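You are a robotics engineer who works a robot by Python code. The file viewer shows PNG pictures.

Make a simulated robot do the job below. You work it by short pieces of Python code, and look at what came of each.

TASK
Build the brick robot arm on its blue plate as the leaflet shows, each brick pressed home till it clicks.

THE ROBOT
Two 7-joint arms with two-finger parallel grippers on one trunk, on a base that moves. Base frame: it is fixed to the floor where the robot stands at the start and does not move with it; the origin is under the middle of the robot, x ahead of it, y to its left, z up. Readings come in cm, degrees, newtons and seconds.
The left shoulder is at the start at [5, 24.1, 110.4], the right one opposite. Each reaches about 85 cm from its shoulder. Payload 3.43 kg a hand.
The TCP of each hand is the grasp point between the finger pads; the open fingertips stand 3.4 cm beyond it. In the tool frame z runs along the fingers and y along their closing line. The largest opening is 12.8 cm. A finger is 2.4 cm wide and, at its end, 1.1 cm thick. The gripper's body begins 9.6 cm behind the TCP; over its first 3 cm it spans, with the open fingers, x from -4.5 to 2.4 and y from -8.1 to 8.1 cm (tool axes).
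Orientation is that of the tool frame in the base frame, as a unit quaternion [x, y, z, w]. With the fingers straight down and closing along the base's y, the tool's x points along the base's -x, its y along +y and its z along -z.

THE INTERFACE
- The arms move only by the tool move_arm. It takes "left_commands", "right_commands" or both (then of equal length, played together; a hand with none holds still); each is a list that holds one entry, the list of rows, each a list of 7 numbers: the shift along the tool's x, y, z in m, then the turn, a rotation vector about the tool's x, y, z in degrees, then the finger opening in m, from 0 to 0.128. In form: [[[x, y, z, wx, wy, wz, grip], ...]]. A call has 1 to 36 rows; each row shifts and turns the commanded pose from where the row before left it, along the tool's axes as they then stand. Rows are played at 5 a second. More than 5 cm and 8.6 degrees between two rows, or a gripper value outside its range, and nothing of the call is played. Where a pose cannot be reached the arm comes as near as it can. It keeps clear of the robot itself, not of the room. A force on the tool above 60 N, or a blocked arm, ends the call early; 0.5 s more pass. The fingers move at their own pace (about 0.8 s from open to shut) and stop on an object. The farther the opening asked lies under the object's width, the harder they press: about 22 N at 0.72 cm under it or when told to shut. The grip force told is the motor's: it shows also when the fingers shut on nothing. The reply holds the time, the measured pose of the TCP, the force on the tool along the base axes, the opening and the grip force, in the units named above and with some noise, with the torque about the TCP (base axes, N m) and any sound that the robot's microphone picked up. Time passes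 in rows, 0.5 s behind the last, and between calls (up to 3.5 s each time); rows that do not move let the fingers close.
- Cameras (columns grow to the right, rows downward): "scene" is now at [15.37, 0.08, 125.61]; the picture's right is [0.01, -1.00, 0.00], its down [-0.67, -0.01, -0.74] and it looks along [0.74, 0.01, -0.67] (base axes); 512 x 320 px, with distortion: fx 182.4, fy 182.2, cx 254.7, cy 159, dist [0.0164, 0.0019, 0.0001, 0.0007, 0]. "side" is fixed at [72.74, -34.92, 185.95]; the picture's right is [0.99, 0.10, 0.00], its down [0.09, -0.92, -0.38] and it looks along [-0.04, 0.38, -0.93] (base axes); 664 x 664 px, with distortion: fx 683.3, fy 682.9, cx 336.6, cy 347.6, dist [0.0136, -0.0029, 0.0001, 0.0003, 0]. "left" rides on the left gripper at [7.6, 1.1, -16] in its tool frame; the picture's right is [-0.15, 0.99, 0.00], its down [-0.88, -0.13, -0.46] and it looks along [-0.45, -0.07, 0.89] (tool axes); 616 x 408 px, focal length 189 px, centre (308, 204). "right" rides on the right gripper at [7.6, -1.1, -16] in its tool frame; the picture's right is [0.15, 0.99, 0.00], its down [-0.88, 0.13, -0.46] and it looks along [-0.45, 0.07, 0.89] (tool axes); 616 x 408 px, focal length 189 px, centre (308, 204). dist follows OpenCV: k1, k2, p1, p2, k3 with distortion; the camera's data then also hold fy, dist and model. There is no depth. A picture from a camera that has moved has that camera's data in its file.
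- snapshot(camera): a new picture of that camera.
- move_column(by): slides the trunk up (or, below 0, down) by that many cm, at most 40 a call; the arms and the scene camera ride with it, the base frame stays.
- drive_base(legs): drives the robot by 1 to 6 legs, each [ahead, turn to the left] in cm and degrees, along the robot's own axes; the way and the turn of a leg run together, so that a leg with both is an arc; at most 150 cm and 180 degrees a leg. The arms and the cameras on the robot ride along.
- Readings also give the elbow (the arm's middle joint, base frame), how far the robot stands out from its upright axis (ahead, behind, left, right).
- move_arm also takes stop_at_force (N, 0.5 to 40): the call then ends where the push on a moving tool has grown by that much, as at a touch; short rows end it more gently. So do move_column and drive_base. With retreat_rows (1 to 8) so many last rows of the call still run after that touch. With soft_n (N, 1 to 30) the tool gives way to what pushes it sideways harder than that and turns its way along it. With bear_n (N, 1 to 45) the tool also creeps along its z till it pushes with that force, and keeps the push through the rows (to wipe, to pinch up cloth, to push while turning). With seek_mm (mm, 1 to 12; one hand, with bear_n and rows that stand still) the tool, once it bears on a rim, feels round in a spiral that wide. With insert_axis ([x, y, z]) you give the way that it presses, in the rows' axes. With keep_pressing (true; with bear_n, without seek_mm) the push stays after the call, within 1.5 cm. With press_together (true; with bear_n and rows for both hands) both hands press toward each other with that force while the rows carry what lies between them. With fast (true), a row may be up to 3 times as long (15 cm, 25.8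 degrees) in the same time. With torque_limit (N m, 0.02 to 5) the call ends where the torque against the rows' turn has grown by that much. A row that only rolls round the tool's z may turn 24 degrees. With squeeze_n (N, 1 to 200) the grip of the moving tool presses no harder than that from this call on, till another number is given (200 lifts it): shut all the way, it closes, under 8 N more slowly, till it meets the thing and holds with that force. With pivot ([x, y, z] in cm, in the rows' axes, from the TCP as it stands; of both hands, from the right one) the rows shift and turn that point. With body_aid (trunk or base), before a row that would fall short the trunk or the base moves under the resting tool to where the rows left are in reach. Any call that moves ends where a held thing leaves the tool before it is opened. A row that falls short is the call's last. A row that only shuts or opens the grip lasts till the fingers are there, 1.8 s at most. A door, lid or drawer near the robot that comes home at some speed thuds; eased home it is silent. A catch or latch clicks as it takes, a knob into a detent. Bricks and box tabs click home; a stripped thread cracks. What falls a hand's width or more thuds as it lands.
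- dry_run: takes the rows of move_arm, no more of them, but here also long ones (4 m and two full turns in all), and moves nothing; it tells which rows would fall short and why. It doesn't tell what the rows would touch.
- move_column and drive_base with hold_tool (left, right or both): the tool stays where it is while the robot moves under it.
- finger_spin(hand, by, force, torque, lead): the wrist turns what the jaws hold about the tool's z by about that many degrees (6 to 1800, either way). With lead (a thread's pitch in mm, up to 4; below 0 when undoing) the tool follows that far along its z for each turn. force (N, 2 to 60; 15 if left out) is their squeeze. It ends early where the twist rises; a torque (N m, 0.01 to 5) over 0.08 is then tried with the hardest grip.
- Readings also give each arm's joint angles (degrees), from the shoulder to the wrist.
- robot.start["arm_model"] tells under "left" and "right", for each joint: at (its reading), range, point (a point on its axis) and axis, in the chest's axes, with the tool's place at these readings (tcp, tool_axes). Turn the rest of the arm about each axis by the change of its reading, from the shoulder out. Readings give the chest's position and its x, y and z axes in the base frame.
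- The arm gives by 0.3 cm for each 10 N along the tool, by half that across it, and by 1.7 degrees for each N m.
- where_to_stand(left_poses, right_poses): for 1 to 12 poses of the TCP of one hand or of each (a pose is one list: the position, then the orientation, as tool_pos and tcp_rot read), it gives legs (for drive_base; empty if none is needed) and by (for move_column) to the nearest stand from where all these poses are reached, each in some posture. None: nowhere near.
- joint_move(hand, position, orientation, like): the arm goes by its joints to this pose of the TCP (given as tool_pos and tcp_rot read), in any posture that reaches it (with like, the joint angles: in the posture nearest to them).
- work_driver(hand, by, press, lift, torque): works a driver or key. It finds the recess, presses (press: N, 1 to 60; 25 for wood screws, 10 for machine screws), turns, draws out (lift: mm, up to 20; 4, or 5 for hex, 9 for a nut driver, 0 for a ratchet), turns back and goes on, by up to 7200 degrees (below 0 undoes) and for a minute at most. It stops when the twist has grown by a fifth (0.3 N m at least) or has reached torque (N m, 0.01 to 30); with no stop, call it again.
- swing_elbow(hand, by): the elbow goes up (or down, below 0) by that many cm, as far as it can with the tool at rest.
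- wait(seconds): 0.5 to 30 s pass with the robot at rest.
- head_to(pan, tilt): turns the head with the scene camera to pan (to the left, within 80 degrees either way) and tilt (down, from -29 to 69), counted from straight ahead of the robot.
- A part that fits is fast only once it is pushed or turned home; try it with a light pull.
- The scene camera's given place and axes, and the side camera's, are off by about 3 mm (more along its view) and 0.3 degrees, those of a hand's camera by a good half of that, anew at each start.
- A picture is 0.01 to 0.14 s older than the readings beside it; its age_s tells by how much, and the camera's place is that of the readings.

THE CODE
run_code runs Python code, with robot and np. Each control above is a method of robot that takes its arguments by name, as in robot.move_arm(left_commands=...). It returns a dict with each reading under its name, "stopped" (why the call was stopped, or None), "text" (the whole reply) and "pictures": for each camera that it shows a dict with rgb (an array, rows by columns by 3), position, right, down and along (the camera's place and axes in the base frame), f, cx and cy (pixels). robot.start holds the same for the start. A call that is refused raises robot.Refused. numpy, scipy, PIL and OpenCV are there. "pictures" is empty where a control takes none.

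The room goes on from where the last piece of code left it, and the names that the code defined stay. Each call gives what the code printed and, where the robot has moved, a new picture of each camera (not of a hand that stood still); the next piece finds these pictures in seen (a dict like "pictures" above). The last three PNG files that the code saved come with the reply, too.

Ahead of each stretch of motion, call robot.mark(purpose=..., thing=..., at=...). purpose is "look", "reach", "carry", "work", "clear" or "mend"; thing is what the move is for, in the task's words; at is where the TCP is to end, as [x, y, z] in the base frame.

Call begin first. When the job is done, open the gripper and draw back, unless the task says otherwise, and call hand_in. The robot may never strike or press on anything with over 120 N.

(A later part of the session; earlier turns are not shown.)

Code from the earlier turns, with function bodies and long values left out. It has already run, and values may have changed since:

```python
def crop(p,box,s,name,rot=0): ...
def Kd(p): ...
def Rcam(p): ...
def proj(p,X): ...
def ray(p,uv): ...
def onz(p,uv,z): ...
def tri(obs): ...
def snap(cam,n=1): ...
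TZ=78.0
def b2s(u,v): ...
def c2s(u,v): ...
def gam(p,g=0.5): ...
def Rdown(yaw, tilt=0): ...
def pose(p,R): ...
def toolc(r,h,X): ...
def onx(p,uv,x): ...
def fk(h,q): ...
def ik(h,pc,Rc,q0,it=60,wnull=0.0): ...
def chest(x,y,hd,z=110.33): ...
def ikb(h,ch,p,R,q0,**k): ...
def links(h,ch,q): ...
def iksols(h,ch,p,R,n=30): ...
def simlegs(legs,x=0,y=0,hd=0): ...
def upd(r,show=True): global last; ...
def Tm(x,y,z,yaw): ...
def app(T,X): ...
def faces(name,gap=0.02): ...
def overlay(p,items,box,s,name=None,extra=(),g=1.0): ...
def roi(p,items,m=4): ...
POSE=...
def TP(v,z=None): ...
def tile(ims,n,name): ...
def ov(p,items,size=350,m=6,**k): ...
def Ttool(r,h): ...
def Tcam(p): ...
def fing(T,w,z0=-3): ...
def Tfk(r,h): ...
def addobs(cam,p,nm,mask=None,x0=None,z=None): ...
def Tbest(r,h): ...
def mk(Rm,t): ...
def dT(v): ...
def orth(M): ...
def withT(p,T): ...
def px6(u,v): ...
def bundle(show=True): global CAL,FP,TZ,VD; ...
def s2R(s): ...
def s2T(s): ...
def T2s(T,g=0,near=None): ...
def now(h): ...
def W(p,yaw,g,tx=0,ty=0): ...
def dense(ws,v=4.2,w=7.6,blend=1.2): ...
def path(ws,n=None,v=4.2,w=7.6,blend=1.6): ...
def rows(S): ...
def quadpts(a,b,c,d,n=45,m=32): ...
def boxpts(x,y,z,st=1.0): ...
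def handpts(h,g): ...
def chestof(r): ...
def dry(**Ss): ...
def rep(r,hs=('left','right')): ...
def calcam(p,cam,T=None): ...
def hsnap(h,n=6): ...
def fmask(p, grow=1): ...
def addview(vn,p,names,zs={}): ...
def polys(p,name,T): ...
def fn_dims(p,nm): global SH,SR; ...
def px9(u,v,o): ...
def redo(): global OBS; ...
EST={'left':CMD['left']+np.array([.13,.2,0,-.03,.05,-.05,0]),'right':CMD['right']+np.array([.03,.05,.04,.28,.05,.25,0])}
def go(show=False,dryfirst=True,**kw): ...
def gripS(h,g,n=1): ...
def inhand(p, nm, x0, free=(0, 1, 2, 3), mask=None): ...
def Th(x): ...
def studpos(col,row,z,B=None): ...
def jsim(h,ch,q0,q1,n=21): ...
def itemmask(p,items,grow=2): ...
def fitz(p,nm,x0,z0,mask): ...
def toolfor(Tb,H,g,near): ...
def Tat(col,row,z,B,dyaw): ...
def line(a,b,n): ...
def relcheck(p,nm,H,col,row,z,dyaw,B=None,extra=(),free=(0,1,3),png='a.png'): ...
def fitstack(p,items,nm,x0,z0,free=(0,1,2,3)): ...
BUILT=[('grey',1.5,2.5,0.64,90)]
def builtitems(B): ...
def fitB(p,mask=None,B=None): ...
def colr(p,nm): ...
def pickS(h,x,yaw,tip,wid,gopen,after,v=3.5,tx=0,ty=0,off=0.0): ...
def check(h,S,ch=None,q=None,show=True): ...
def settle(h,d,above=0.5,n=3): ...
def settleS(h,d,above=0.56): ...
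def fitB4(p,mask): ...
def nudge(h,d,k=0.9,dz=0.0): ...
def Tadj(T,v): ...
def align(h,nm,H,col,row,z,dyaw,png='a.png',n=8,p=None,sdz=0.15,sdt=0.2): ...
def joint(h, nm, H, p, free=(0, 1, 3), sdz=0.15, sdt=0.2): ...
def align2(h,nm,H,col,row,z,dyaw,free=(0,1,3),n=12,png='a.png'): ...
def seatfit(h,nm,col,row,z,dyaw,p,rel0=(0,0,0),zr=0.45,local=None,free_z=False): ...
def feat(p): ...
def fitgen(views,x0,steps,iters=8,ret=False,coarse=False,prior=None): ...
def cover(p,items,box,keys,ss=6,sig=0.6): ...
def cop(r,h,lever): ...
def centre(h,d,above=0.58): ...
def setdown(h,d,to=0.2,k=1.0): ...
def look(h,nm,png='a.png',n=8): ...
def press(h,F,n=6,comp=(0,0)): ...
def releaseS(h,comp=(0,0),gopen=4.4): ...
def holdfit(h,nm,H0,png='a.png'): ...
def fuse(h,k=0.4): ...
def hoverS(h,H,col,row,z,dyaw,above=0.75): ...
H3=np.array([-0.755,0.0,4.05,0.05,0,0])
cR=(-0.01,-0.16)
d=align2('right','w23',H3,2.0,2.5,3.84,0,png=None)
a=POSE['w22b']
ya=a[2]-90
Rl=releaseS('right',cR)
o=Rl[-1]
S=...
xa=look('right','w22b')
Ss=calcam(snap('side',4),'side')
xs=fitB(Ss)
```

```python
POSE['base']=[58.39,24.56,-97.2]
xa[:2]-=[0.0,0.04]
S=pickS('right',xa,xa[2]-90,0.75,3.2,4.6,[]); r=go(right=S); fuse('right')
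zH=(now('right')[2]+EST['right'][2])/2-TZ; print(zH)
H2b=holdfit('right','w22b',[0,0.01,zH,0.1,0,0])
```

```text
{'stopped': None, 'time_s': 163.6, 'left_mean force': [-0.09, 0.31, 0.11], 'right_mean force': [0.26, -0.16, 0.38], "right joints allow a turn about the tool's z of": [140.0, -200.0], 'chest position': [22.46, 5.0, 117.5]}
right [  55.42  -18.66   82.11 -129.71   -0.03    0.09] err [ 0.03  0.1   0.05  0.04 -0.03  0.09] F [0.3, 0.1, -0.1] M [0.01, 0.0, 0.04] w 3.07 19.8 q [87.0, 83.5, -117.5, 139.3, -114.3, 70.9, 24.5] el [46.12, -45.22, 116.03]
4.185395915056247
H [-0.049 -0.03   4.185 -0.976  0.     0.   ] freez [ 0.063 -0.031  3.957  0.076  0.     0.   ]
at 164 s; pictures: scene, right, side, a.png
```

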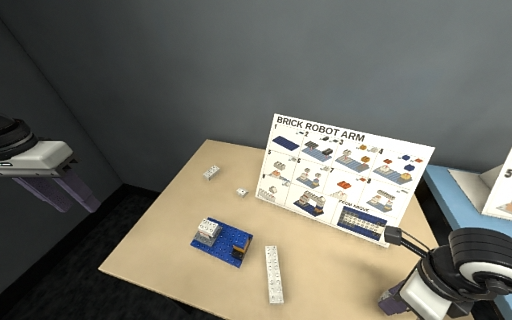

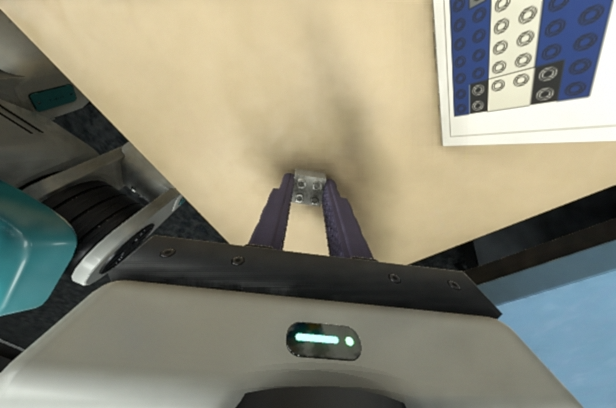

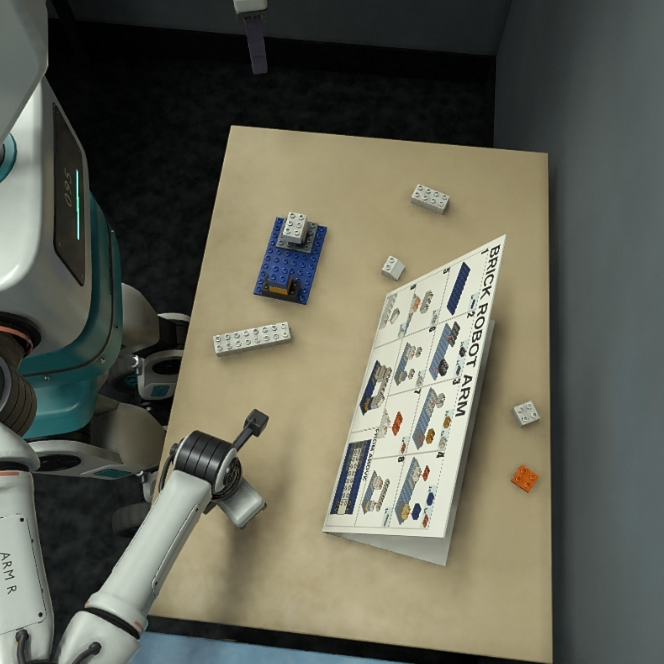

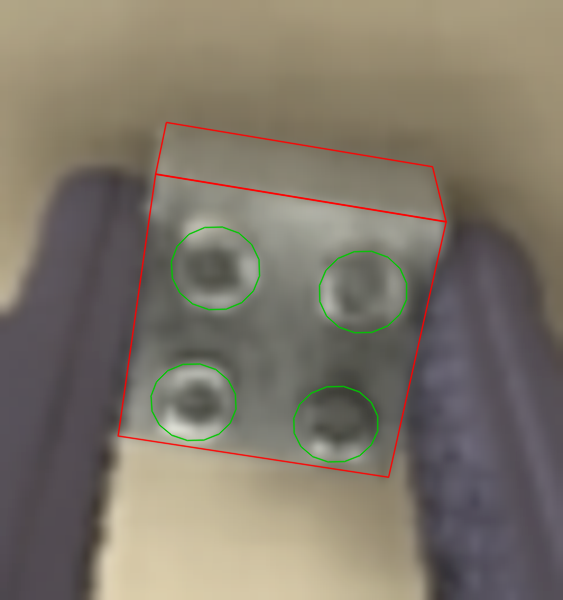

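```python
import inspect
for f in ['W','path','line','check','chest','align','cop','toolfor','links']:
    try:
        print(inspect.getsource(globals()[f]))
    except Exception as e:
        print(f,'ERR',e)
print(last['text'])
from PIL import Image
ps=snap('side',2); Image.fromarray(ps['rgb']).resize((996,996)).save('s.png')
pr=snap('right',2); Image.fromarray(pr['rgb']).resize((1232,816)).save('r.png')
```

```text
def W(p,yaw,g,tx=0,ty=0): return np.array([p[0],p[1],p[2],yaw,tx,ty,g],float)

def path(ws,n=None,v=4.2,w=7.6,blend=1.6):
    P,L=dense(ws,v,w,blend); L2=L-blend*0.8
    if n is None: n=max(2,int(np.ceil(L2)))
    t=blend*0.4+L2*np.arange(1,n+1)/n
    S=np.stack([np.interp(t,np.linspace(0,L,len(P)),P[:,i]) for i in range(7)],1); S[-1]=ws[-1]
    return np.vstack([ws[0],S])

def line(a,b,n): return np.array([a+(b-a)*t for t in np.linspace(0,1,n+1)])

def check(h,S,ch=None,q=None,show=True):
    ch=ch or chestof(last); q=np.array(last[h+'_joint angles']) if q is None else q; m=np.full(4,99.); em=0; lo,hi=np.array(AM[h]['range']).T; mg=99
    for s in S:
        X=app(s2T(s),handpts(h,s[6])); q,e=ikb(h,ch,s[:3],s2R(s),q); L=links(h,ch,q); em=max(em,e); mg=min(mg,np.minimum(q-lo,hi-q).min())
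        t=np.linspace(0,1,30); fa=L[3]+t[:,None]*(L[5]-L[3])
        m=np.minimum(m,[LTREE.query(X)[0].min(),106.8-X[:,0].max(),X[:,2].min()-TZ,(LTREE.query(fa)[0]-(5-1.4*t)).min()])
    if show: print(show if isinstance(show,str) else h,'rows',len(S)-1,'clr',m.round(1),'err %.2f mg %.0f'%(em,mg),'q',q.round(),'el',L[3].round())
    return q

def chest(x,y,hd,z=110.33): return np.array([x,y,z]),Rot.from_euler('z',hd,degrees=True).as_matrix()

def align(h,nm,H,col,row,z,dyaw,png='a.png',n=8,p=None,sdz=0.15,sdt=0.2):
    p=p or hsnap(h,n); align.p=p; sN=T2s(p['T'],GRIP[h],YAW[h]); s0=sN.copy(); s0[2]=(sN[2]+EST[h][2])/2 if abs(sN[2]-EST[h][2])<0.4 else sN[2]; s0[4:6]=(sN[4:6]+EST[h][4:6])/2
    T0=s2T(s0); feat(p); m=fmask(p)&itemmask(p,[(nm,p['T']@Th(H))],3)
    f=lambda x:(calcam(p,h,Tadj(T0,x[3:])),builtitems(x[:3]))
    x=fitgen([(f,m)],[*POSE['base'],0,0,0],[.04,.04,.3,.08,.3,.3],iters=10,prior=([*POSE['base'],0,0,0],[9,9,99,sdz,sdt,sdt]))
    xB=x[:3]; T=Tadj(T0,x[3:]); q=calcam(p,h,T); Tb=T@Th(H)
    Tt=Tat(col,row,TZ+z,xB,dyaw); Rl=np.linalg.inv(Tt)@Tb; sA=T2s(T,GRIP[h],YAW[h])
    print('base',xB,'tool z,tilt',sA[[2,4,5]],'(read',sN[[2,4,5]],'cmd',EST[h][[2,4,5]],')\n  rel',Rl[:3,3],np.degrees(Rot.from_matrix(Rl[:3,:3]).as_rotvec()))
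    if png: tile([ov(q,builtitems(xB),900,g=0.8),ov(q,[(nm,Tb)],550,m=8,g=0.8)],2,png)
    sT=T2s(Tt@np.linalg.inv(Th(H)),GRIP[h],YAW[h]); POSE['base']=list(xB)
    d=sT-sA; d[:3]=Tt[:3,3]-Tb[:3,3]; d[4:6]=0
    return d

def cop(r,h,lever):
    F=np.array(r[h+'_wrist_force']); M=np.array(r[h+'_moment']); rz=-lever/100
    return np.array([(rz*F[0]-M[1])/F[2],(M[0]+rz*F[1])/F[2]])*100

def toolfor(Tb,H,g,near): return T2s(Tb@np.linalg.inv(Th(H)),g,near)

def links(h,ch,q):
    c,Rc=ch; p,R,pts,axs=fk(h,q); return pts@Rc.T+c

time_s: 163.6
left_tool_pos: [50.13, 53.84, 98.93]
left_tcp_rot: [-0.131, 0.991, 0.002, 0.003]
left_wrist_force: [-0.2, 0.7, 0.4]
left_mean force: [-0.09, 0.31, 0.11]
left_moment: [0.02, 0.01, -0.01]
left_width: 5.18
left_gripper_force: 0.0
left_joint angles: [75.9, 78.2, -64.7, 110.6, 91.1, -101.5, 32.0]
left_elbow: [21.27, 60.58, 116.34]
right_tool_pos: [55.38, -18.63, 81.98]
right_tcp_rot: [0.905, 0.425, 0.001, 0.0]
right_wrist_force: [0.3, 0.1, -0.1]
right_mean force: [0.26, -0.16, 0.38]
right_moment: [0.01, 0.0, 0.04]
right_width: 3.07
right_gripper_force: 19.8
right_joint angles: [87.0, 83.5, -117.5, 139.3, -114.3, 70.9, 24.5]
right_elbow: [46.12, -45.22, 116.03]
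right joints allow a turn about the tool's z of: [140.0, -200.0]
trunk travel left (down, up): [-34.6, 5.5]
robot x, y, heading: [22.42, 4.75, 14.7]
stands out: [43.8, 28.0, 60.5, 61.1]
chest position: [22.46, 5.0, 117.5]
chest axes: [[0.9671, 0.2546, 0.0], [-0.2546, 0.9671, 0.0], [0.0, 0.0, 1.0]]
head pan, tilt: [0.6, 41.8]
at 164 s; pictures: s.png, r.png
```

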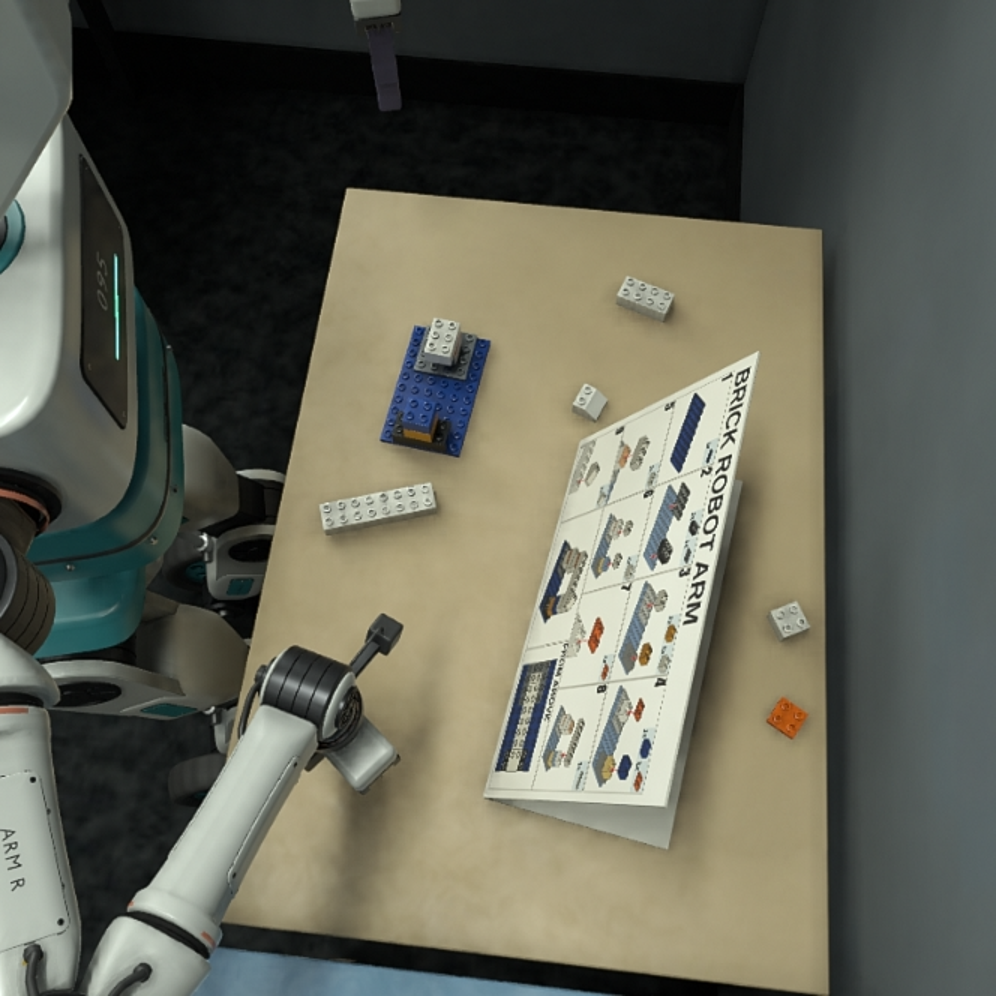

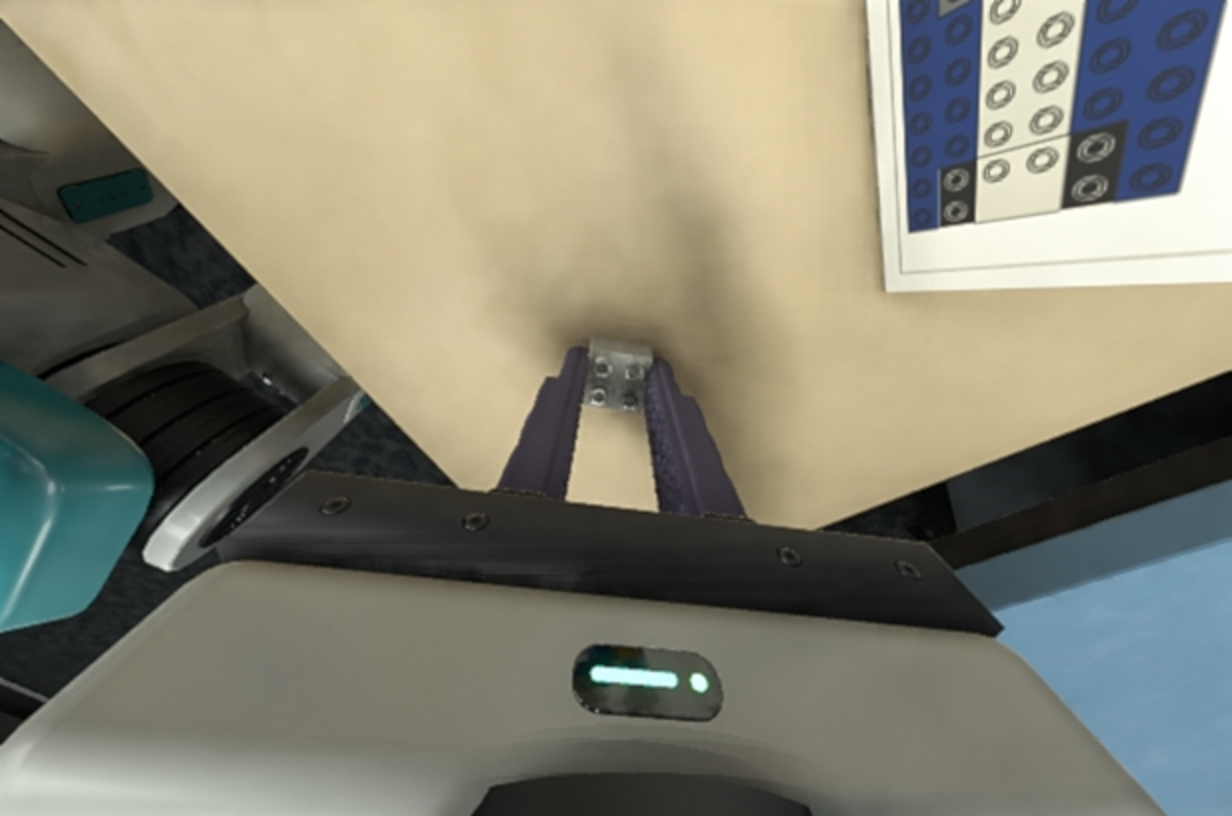

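```python
h='right'
H2b=np.array([-0.02,-0.01,4.12,-0.4,0,0])
e=EST[h].copy(); sT=hoverS(h,H2b,8.5,2.5,6.40,-90,0.85); print(sT)
a=e.copy(); a[2]+=5; a[1]+=1
b=sT.copy(); b[2]+=2.2; b[1]-=1.0
S=path([e,a,b,sT],v=3.6,blend=1.6); S=np.vstack([S,S[-1:]])
check(h,S)
robot.mark(purpose='carry',thing='white 2x2 brick',at=[float(v) for v in sT[:3]])
r=go(right=S); fuse(h)
d=align2(h,'w22b',H2b,8.5,2.5,6.40,-90); print(d)
```

```text
[  57.607   18.198   89.279 -186.8      0.       0.       2.2  ]
right rows 15 clr [11.1 38.8  0.8 19.3] err 0.01 mg 1 q [ 90.   7. -98.  98. -91.  82. 113.] el [ 64. -11. 117.]
{'stopped': None, 'time_s': 166.8, "right joints allow a turn about the tool's z of": [60.0, -280.0], 'chest position': [22.37, 4.96, 117.18]}
right [  57.67   18.18   89.38 -186.62    0.09    0.08] err [ 0.06 -0.02  0.1   0.18  0.09  0.08] F [-0.1, 0.0, -0.4] M [-0.03, 0.02, -0.03] w 3.07 19.7 q [92.7, 6.7, -100.3, 98.1, -88.8, 79.7, 112.4] el [64.04, -10.83, 118.44]
joint: H [-0.039 -0.014  4.12  -0.197] rel [-0.176  0.052  0.822] [-0.069  0.033  0.417]
base [ 58.278  24.624 -97.174] tool z,tilt [89.234  0.117  0.047] (read [89.377  0.095  0.082] cmd [89.318  0.038  0.033] )
  rel [-0.183  0.056  0.805] [-0.118  0.046  0.149]
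[-0.174  0.078 -0.805 -0.149  0.     0.     0.   ]
at 167 s; pictures: scene, right, side, a.png
```

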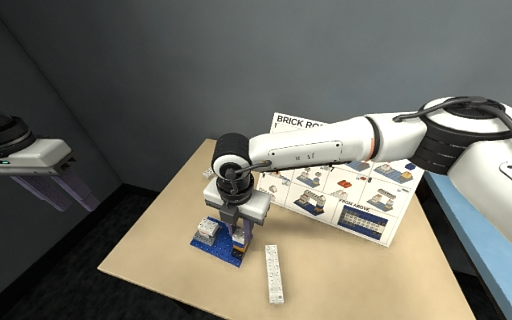

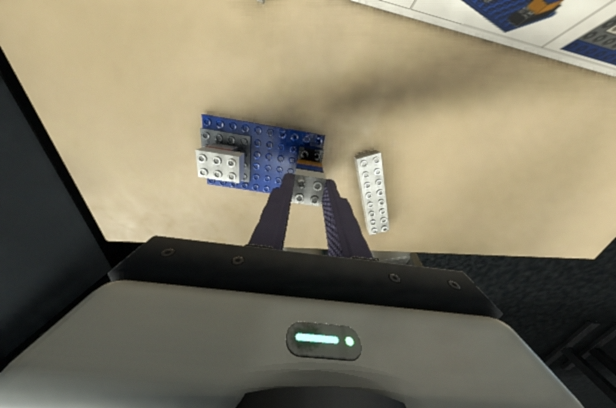

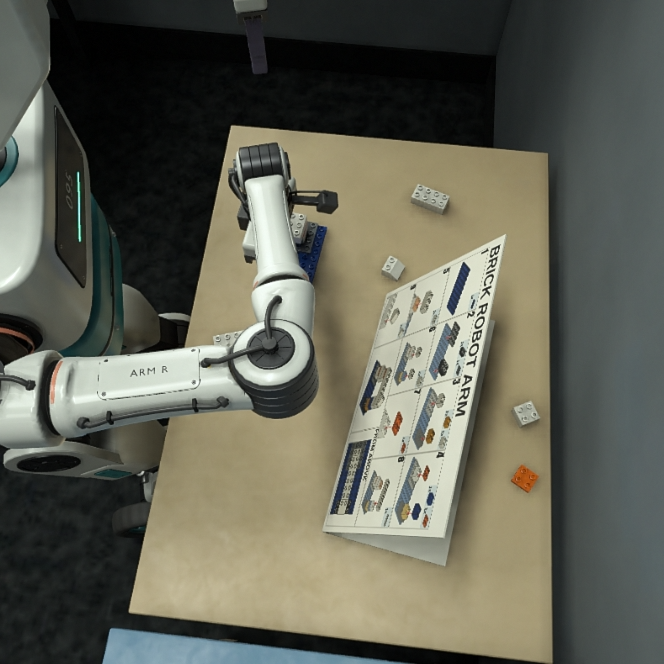

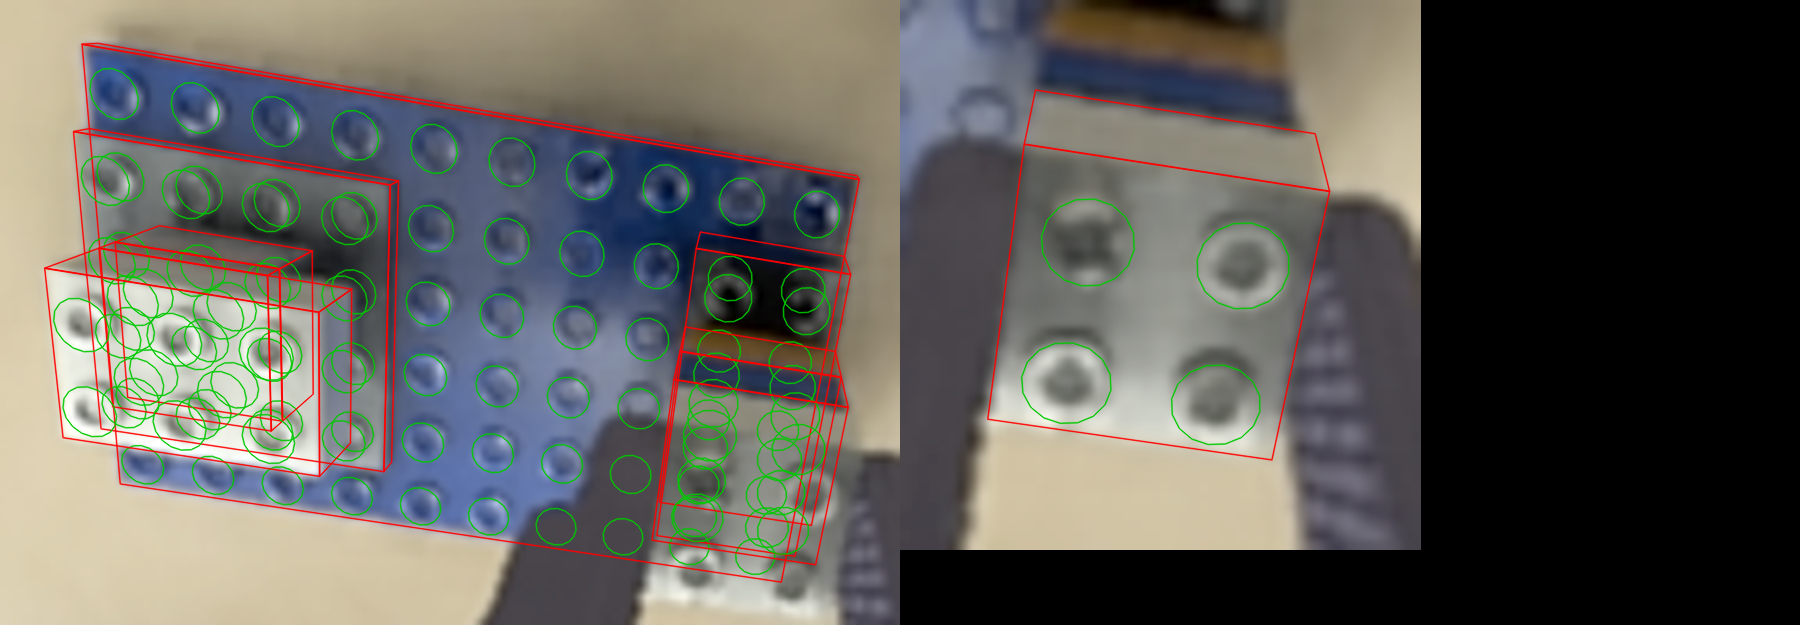

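```python
robot.mark(purpose='carry',thing='white 2x2 brick',at=[float(v) for v in (EST[h][:3]+d[:3]+[0,0,.58])])
r=centre(h,d)
d=align2(h,'w22b',H2b,8.5,2.5,6.40,-90); print(d)
```

```text
{'stopped': None, 'time_s': 167.6, "right joints allow a turn about the tool's z of": [60.0, -280.0], 'chest position': [22.37, 4.96, 117.18]}
right [  57.46   18.29   89.14 -186.54    0.1     0.11] err [0.   0.02 0.05 0.19 0.06 0.07] F [0.2, -0.1, -0.2] M [0.0, -0.02, 0.0] w 3.07 19.9 q [92.5, 6.4, -100.5, 98.2, -89.1, 79.5, 112.8] el [63.8, -10.5, 118.02]
joint: H [-0.045 -0.008  4.12  -0.624] rel [ 0.095 -0.028  0.644] [-0.026 -0.006  0.104]
base [ 58.311  24.624 -97.275] tool z,tilt [89.066  0.079 -0.045] (read [89.14   0.102  0.106] cmd [89.093  0.038  0.033] )
  rel [ 0.066 -0.025  0.637] [-0.079 -0.046  0.332]
[ 0.063 -0.033 -0.637 -0.332  0.     0.     0.   ]
at 168 s; pictures: scene, side, a.png
```

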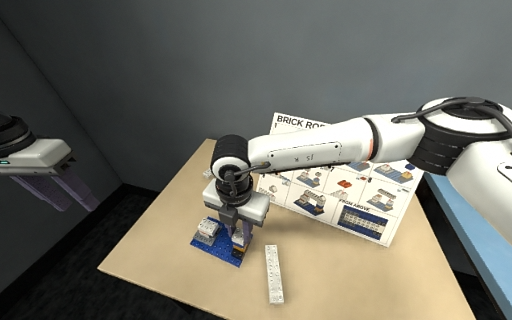

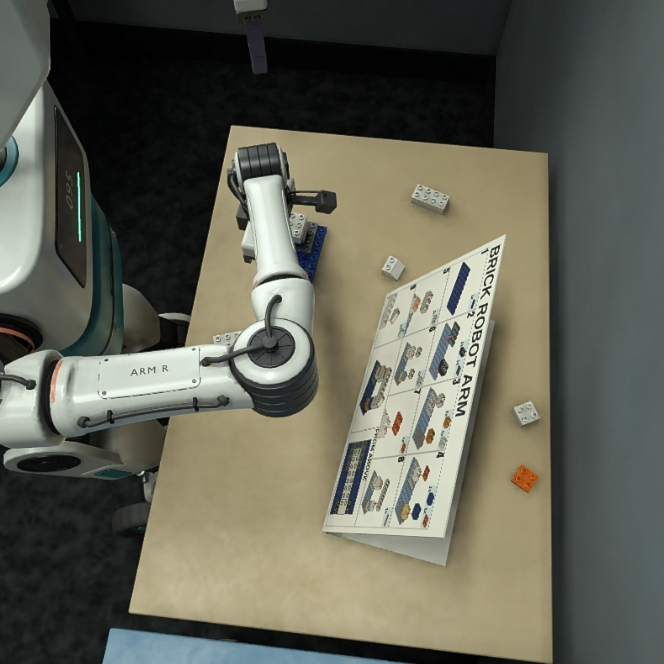

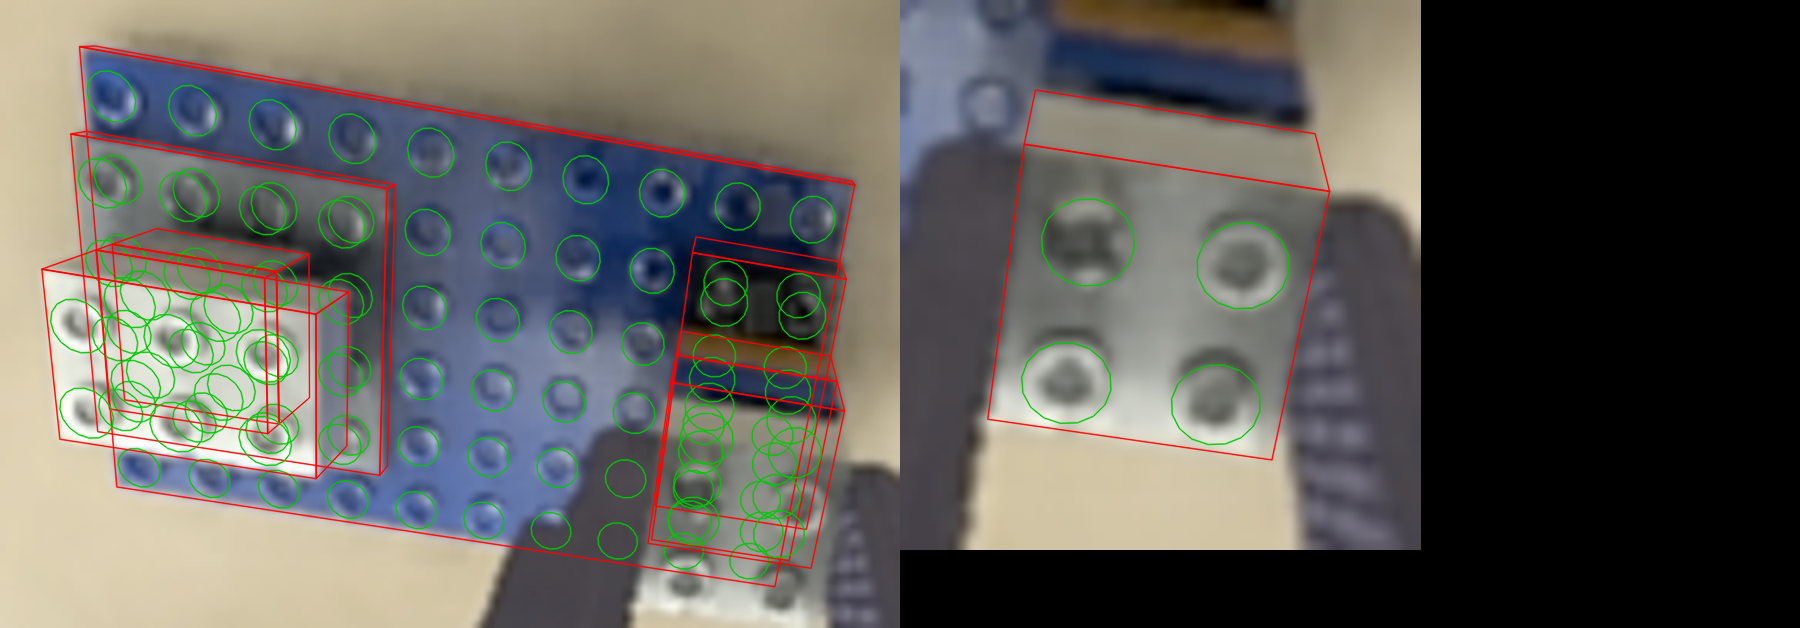

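```python
robot.mark(purpose='carry',thing='white 2x2 brick',at=[float(v) for v in (EST[h][:3]+d[:3]+[0,0,.3])])
r=setdown(h,d,to=0.2,k=0.85)
d=align2(h,'w22b',H2b,8.5,2.5,6.40,-90); print(d)
```

```text
{'stopped': None, 'time_s': 168.7, 'left_mean force': [-0.04, 0.11, 0.3], 'right_mean force': [0.06, -1.1, 4.76], "right joints allow a turn about the tool's z of": [60.0, -280.0], 'chest position': [22.34, 4.94, 117.19]}
right [  57.56   18.28   88.95 -186.64    0.07    0.2 ] err [0.05 0.04 0.29 0.09 0.04 0.17] F [-0.5, -1.6, 5.5] M [-0.02, -0.02, -0.02] w 3.07 20.0 q [92.3, 6.3, -100.7, 97.9, -89.3, 79.4, 112.7] el [63.72, -10.7, 118.0]
joint: H [-0.038 -0.022  4.12  -0.475] rel [-0.083 -0.045  0.423] [-0.014  0.082  0.148]
base [ 58.25   24.623 -97.196] tool z,tilt [88.843  0.066  0.07 ] (read [88.946  0.073  0.2  ] cmd [88.657  0.038  0.033] )
  rel [-0.093 -0.032  0.414] [-0.067  0.07   0.16 ]
[-0.096 -0.02  -0.414 -0.16   0.     0.     0.   ]
at 169 s; pictures: scene, side, a.png
```

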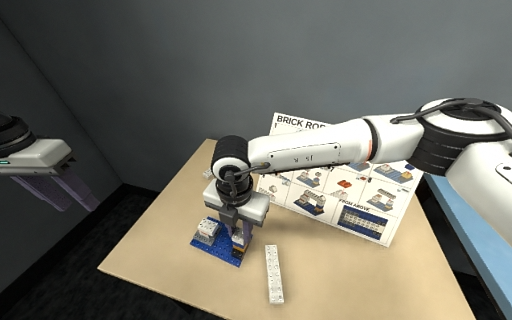

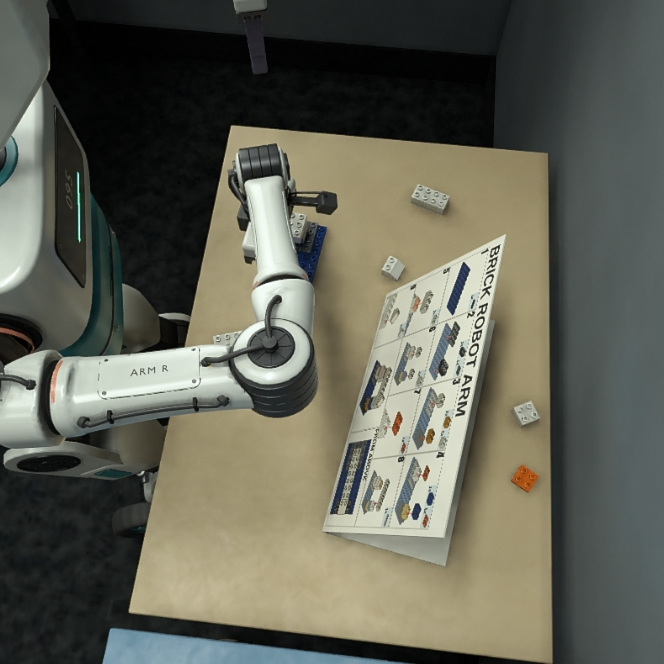

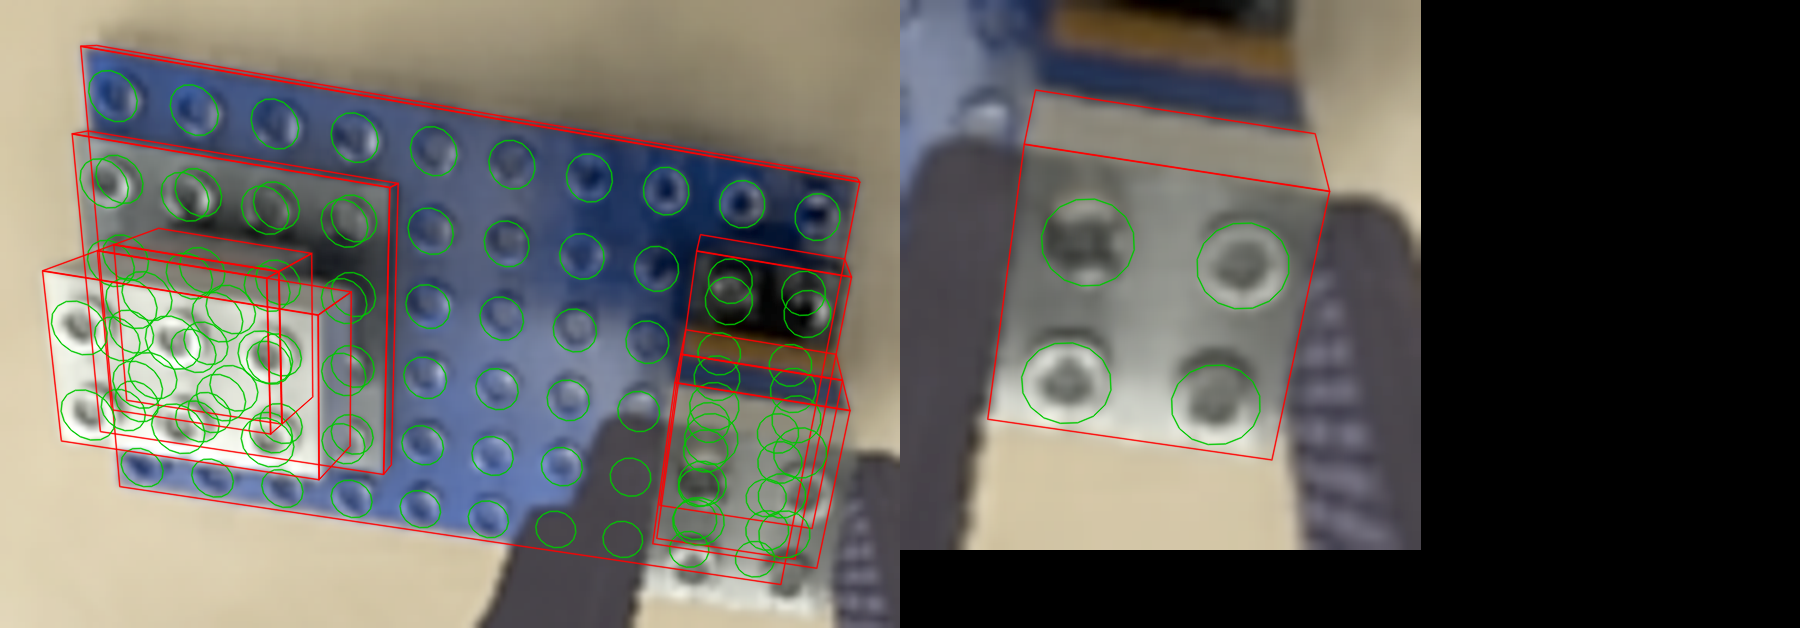

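```python
def reseat(h,dxy,up=0.35,dz=0.0,dyaw=0):
    e=EST[h]; a=e.copy(); a[2]+=up; m=a.copy(); m[:2]+=dxy; m[3]+=dyaw; b=m.copy(); b[2]=e[2]+dz; m2=(m+b)/2
    return go(**{h:np.array([e,a,m,m2,b,b,b])})
robot.mark(purpose='work',thing='white 2x2 brick',at=[float(v) for v in EST[h][:3]])
r=reseat(h,np.array([-0.04,-0.025]),dz=0.03)
d=align2(h,'w22b',H2b,8.5,2.5,6.40,-90); print(d)
```

```text
{'stopped': None, 'time_s': 170.0, 'left_mean force': [-0.32, 0.24, 0.13], 'right_mean force': [-0.04, -1.07, 4.5], "right joints allow a turn about the tool's z of": [60.0, -280.0], 'chest position': [22.34, 4.95, 117.19]}
right [  57.48   18.29   88.98 -186.63    0.16    0.09] err [0.01 0.08 0.3  0.1  0.12 0.06] F [0.1, -1.1, 4.9] M [-0.05, 0.03, 0.0] w 3.07 19.4 q [92.3, 6.4, -100.6, 98.1, -89.3, 79.3, 112.8] el [63.66, -10.56, 118.01]
joint: H [-0.039 -0.019  4.12  -0.042] rel [-0.094 -0.026  0.464] [-0.047  0.003  0.235]
base [ 58.127  24.66  -96.884] tool z,tilt [88.863  0.1    0.043] (read [88.983  0.158  0.093] cmd [88.687  0.038  0.033] )
  rel [-0.101 -0.019  0.434] [-0.1    0.043 -0.15 ]
[-0.102 -0.007 -0.434  0.15   0.     0.     0.   ]
at 170 s; pictures: scene, side, a.png
```

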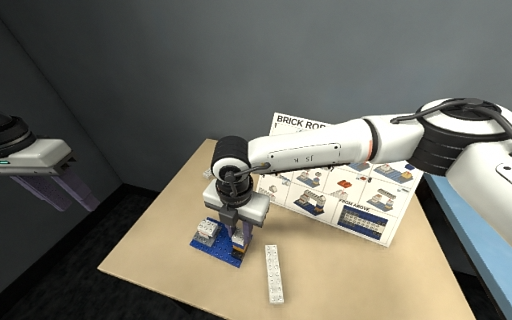

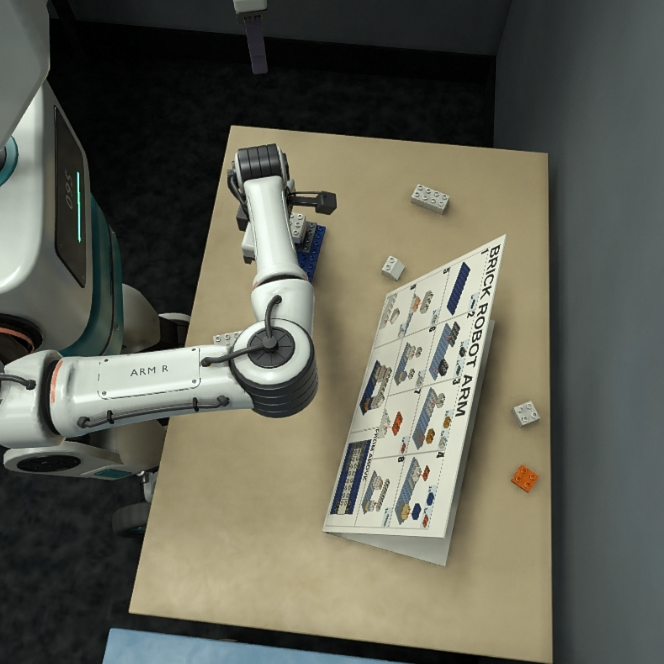

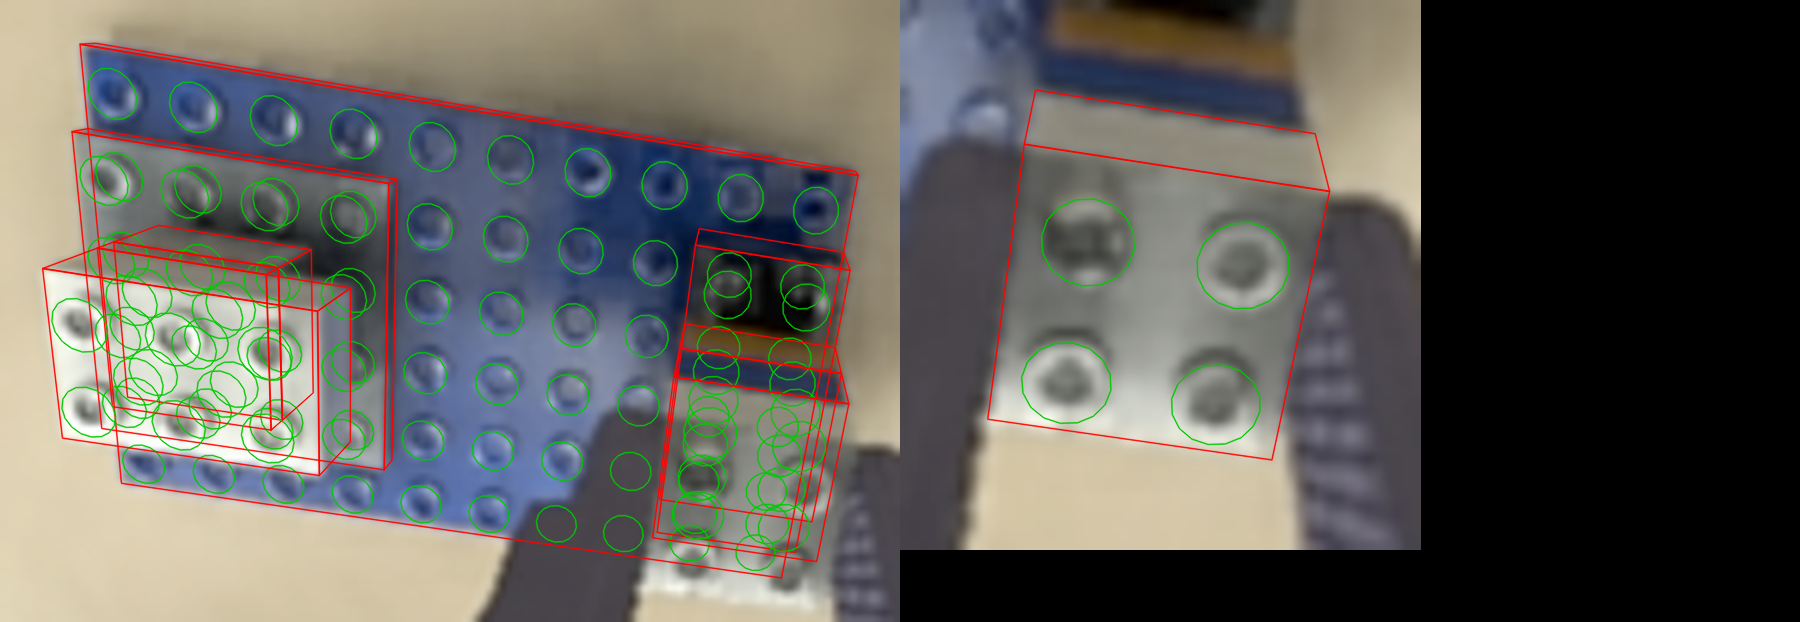

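```python
robot.mark(purpose='work',thing='white 2x2 brick',at=[float(v) for v in EST[h][:3]])
e=EST[h]; a=e.copy(); a[2]+=0.55; m=a.copy(); m[:2]+=[-0.07,-0.01]
r=go(right=np.array([e,a,a,m,m]))
d=align2(h,'w22b',H2b,8.5,2.5,6.40,-90); print(d)
```

```text
{'stopped': None, 'time_s': 171.0, "right joints allow a turn about the tool's z of": [60.0, -280.0], 'chest position': [22.37, 4.96, 117.18]}
right [  57.38   18.21   89.25 -186.65    0.11    0.13] err [-0.02  0.    0.01  0.08  0.07  0.1 ] F [-0.6, -0.3, -1.8] M [0.01, 0.0, -0.01] w 3.07 19.7 q [92.6, 6.5, -100.4, 98.5, -89.1, 79.6, 113.1] el [63.91, -10.79, 117.95]
joint: H [-0.044 -0.016  4.12  -0.507] rel [-0.101 -0.089  0.539] [-0.219  0.064 -0.029]
base [ 58.021  24.518 -97.081] tool z,tilt [88.998  0.175 -0.007] (read [89.245  0.112  0.134] cmd [89.237  0.038  0.033] )
  rel [-0.126 -0.081  0.569] [-0.175 -0.008  0.031]
[-0.135 -0.064 -0.569 -0.031  0.     0.     0.   ]
at 171 s; pictures: scene, side, a.png
```

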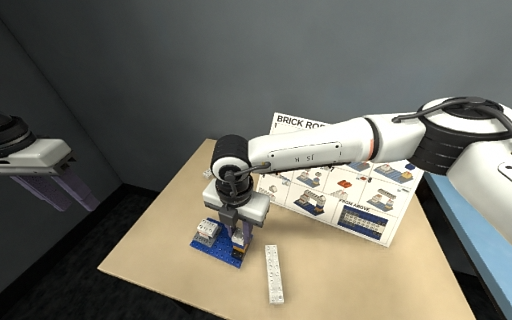

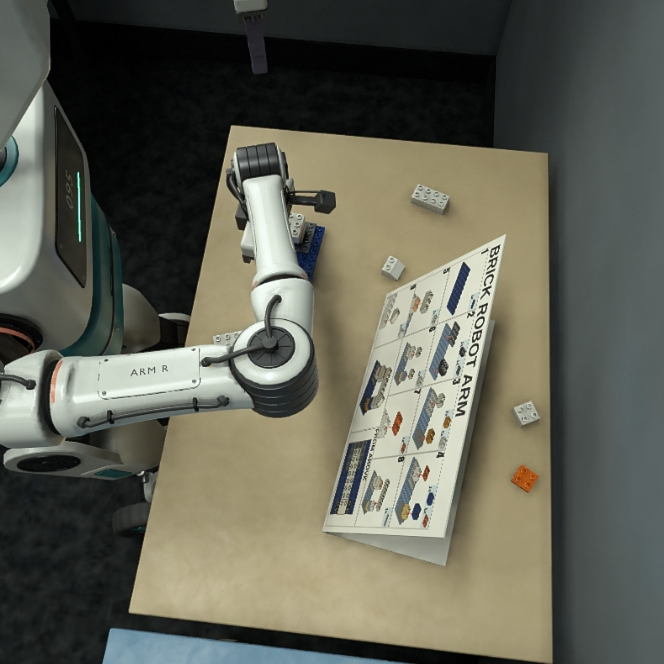

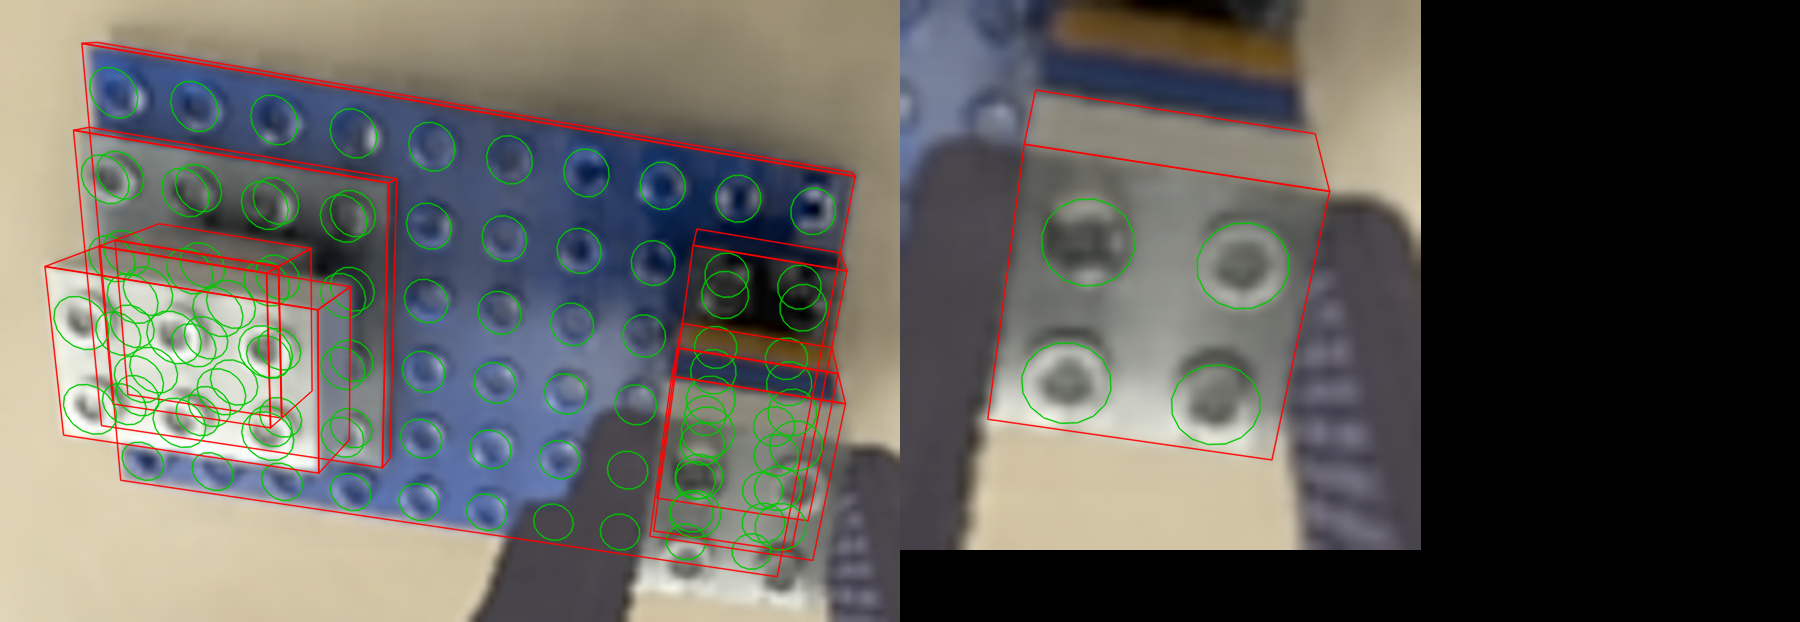

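```python
robot.mark(purpose='work',thing='white 2x2 brick',at=[float(v) for v in (EST[h][:3]-[0,0,0.9])])
e=EST[h]; b=e.copy(); b[2]-=0.55
r=go(right=np.array([e,(e+b)/2,b]))
z0=now(h)[2]
r=press(h,30,6,(-0.02,-0.17)); print('sank',z0-now(h)[2])
d=align2(h,'w22b',H2b,8.5,2.5,6.40,-90); print(d)
```

```text
{'stopped': None, 'time_s': 171.6, "right joints allow a turn about the tool's z of": [60.0, -280.0], 'chest position': [22.34, 4.94, 117.19]}
right [  57.39   18.28   88.99 -186.57    0.17    0.18] err [-0.01  0.08  0.3   0.16  0.13  0.15] F [-1.5, -0.4, 5.4] M [-0.04, 0.02, 0.0] w 3.07 19.8 q [92.3, 6.4, -100.6, 98.3, -89.4, 79.3, 113.0] el [63.99, -11.01, 118.07]
{'stopped': None, 'time_s': 173.0, 'left_mean force': [0.08, -0.27, -0.12], 'right_mean force': [-0.53, -1.86, 28.19], "right joints allow a turn about the tool's z of": [60.0, -280.0], 'chest position': [22.21, 4.88, 117.1], 'heard': 'click'}
right [  57.39   18.21   88.46 -186.65    0.43    0.39] err [ 0.01  0.18 -0.22  0.08  0.39  0.35] F [-0.9, -2.2, 28.0] M [-0.16, 0.02, -0.02] w 3.06 20.1 q [91.8, 6.5, -101.0, 98.4, -90.3, 78.8, 113.2] el [63.5, -10.43, 117.55]
HEARD click cop [ 0.057 -0.257]
sank 0.525170539023577
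joint: H [-0.099 -0.01   4.12  -0.764] rel [-0.036 -0.054  0.011] [-0.264  0.186 -0.577]
base [ 58.033  24.567 -96.795] tool z,tilt [88.441  0.324  0.244] (read [88.462  0.428  0.385] cmd [87.146  0.038  0.033] )
  rel [-0.108 -0.046  0.012] [-0.325  0.243 -0.253]
[-0.112 -0.033 -0.012  0.253  0.     0.     0.   ]
at 173 s; pictures: scene, right, side, a.png
```

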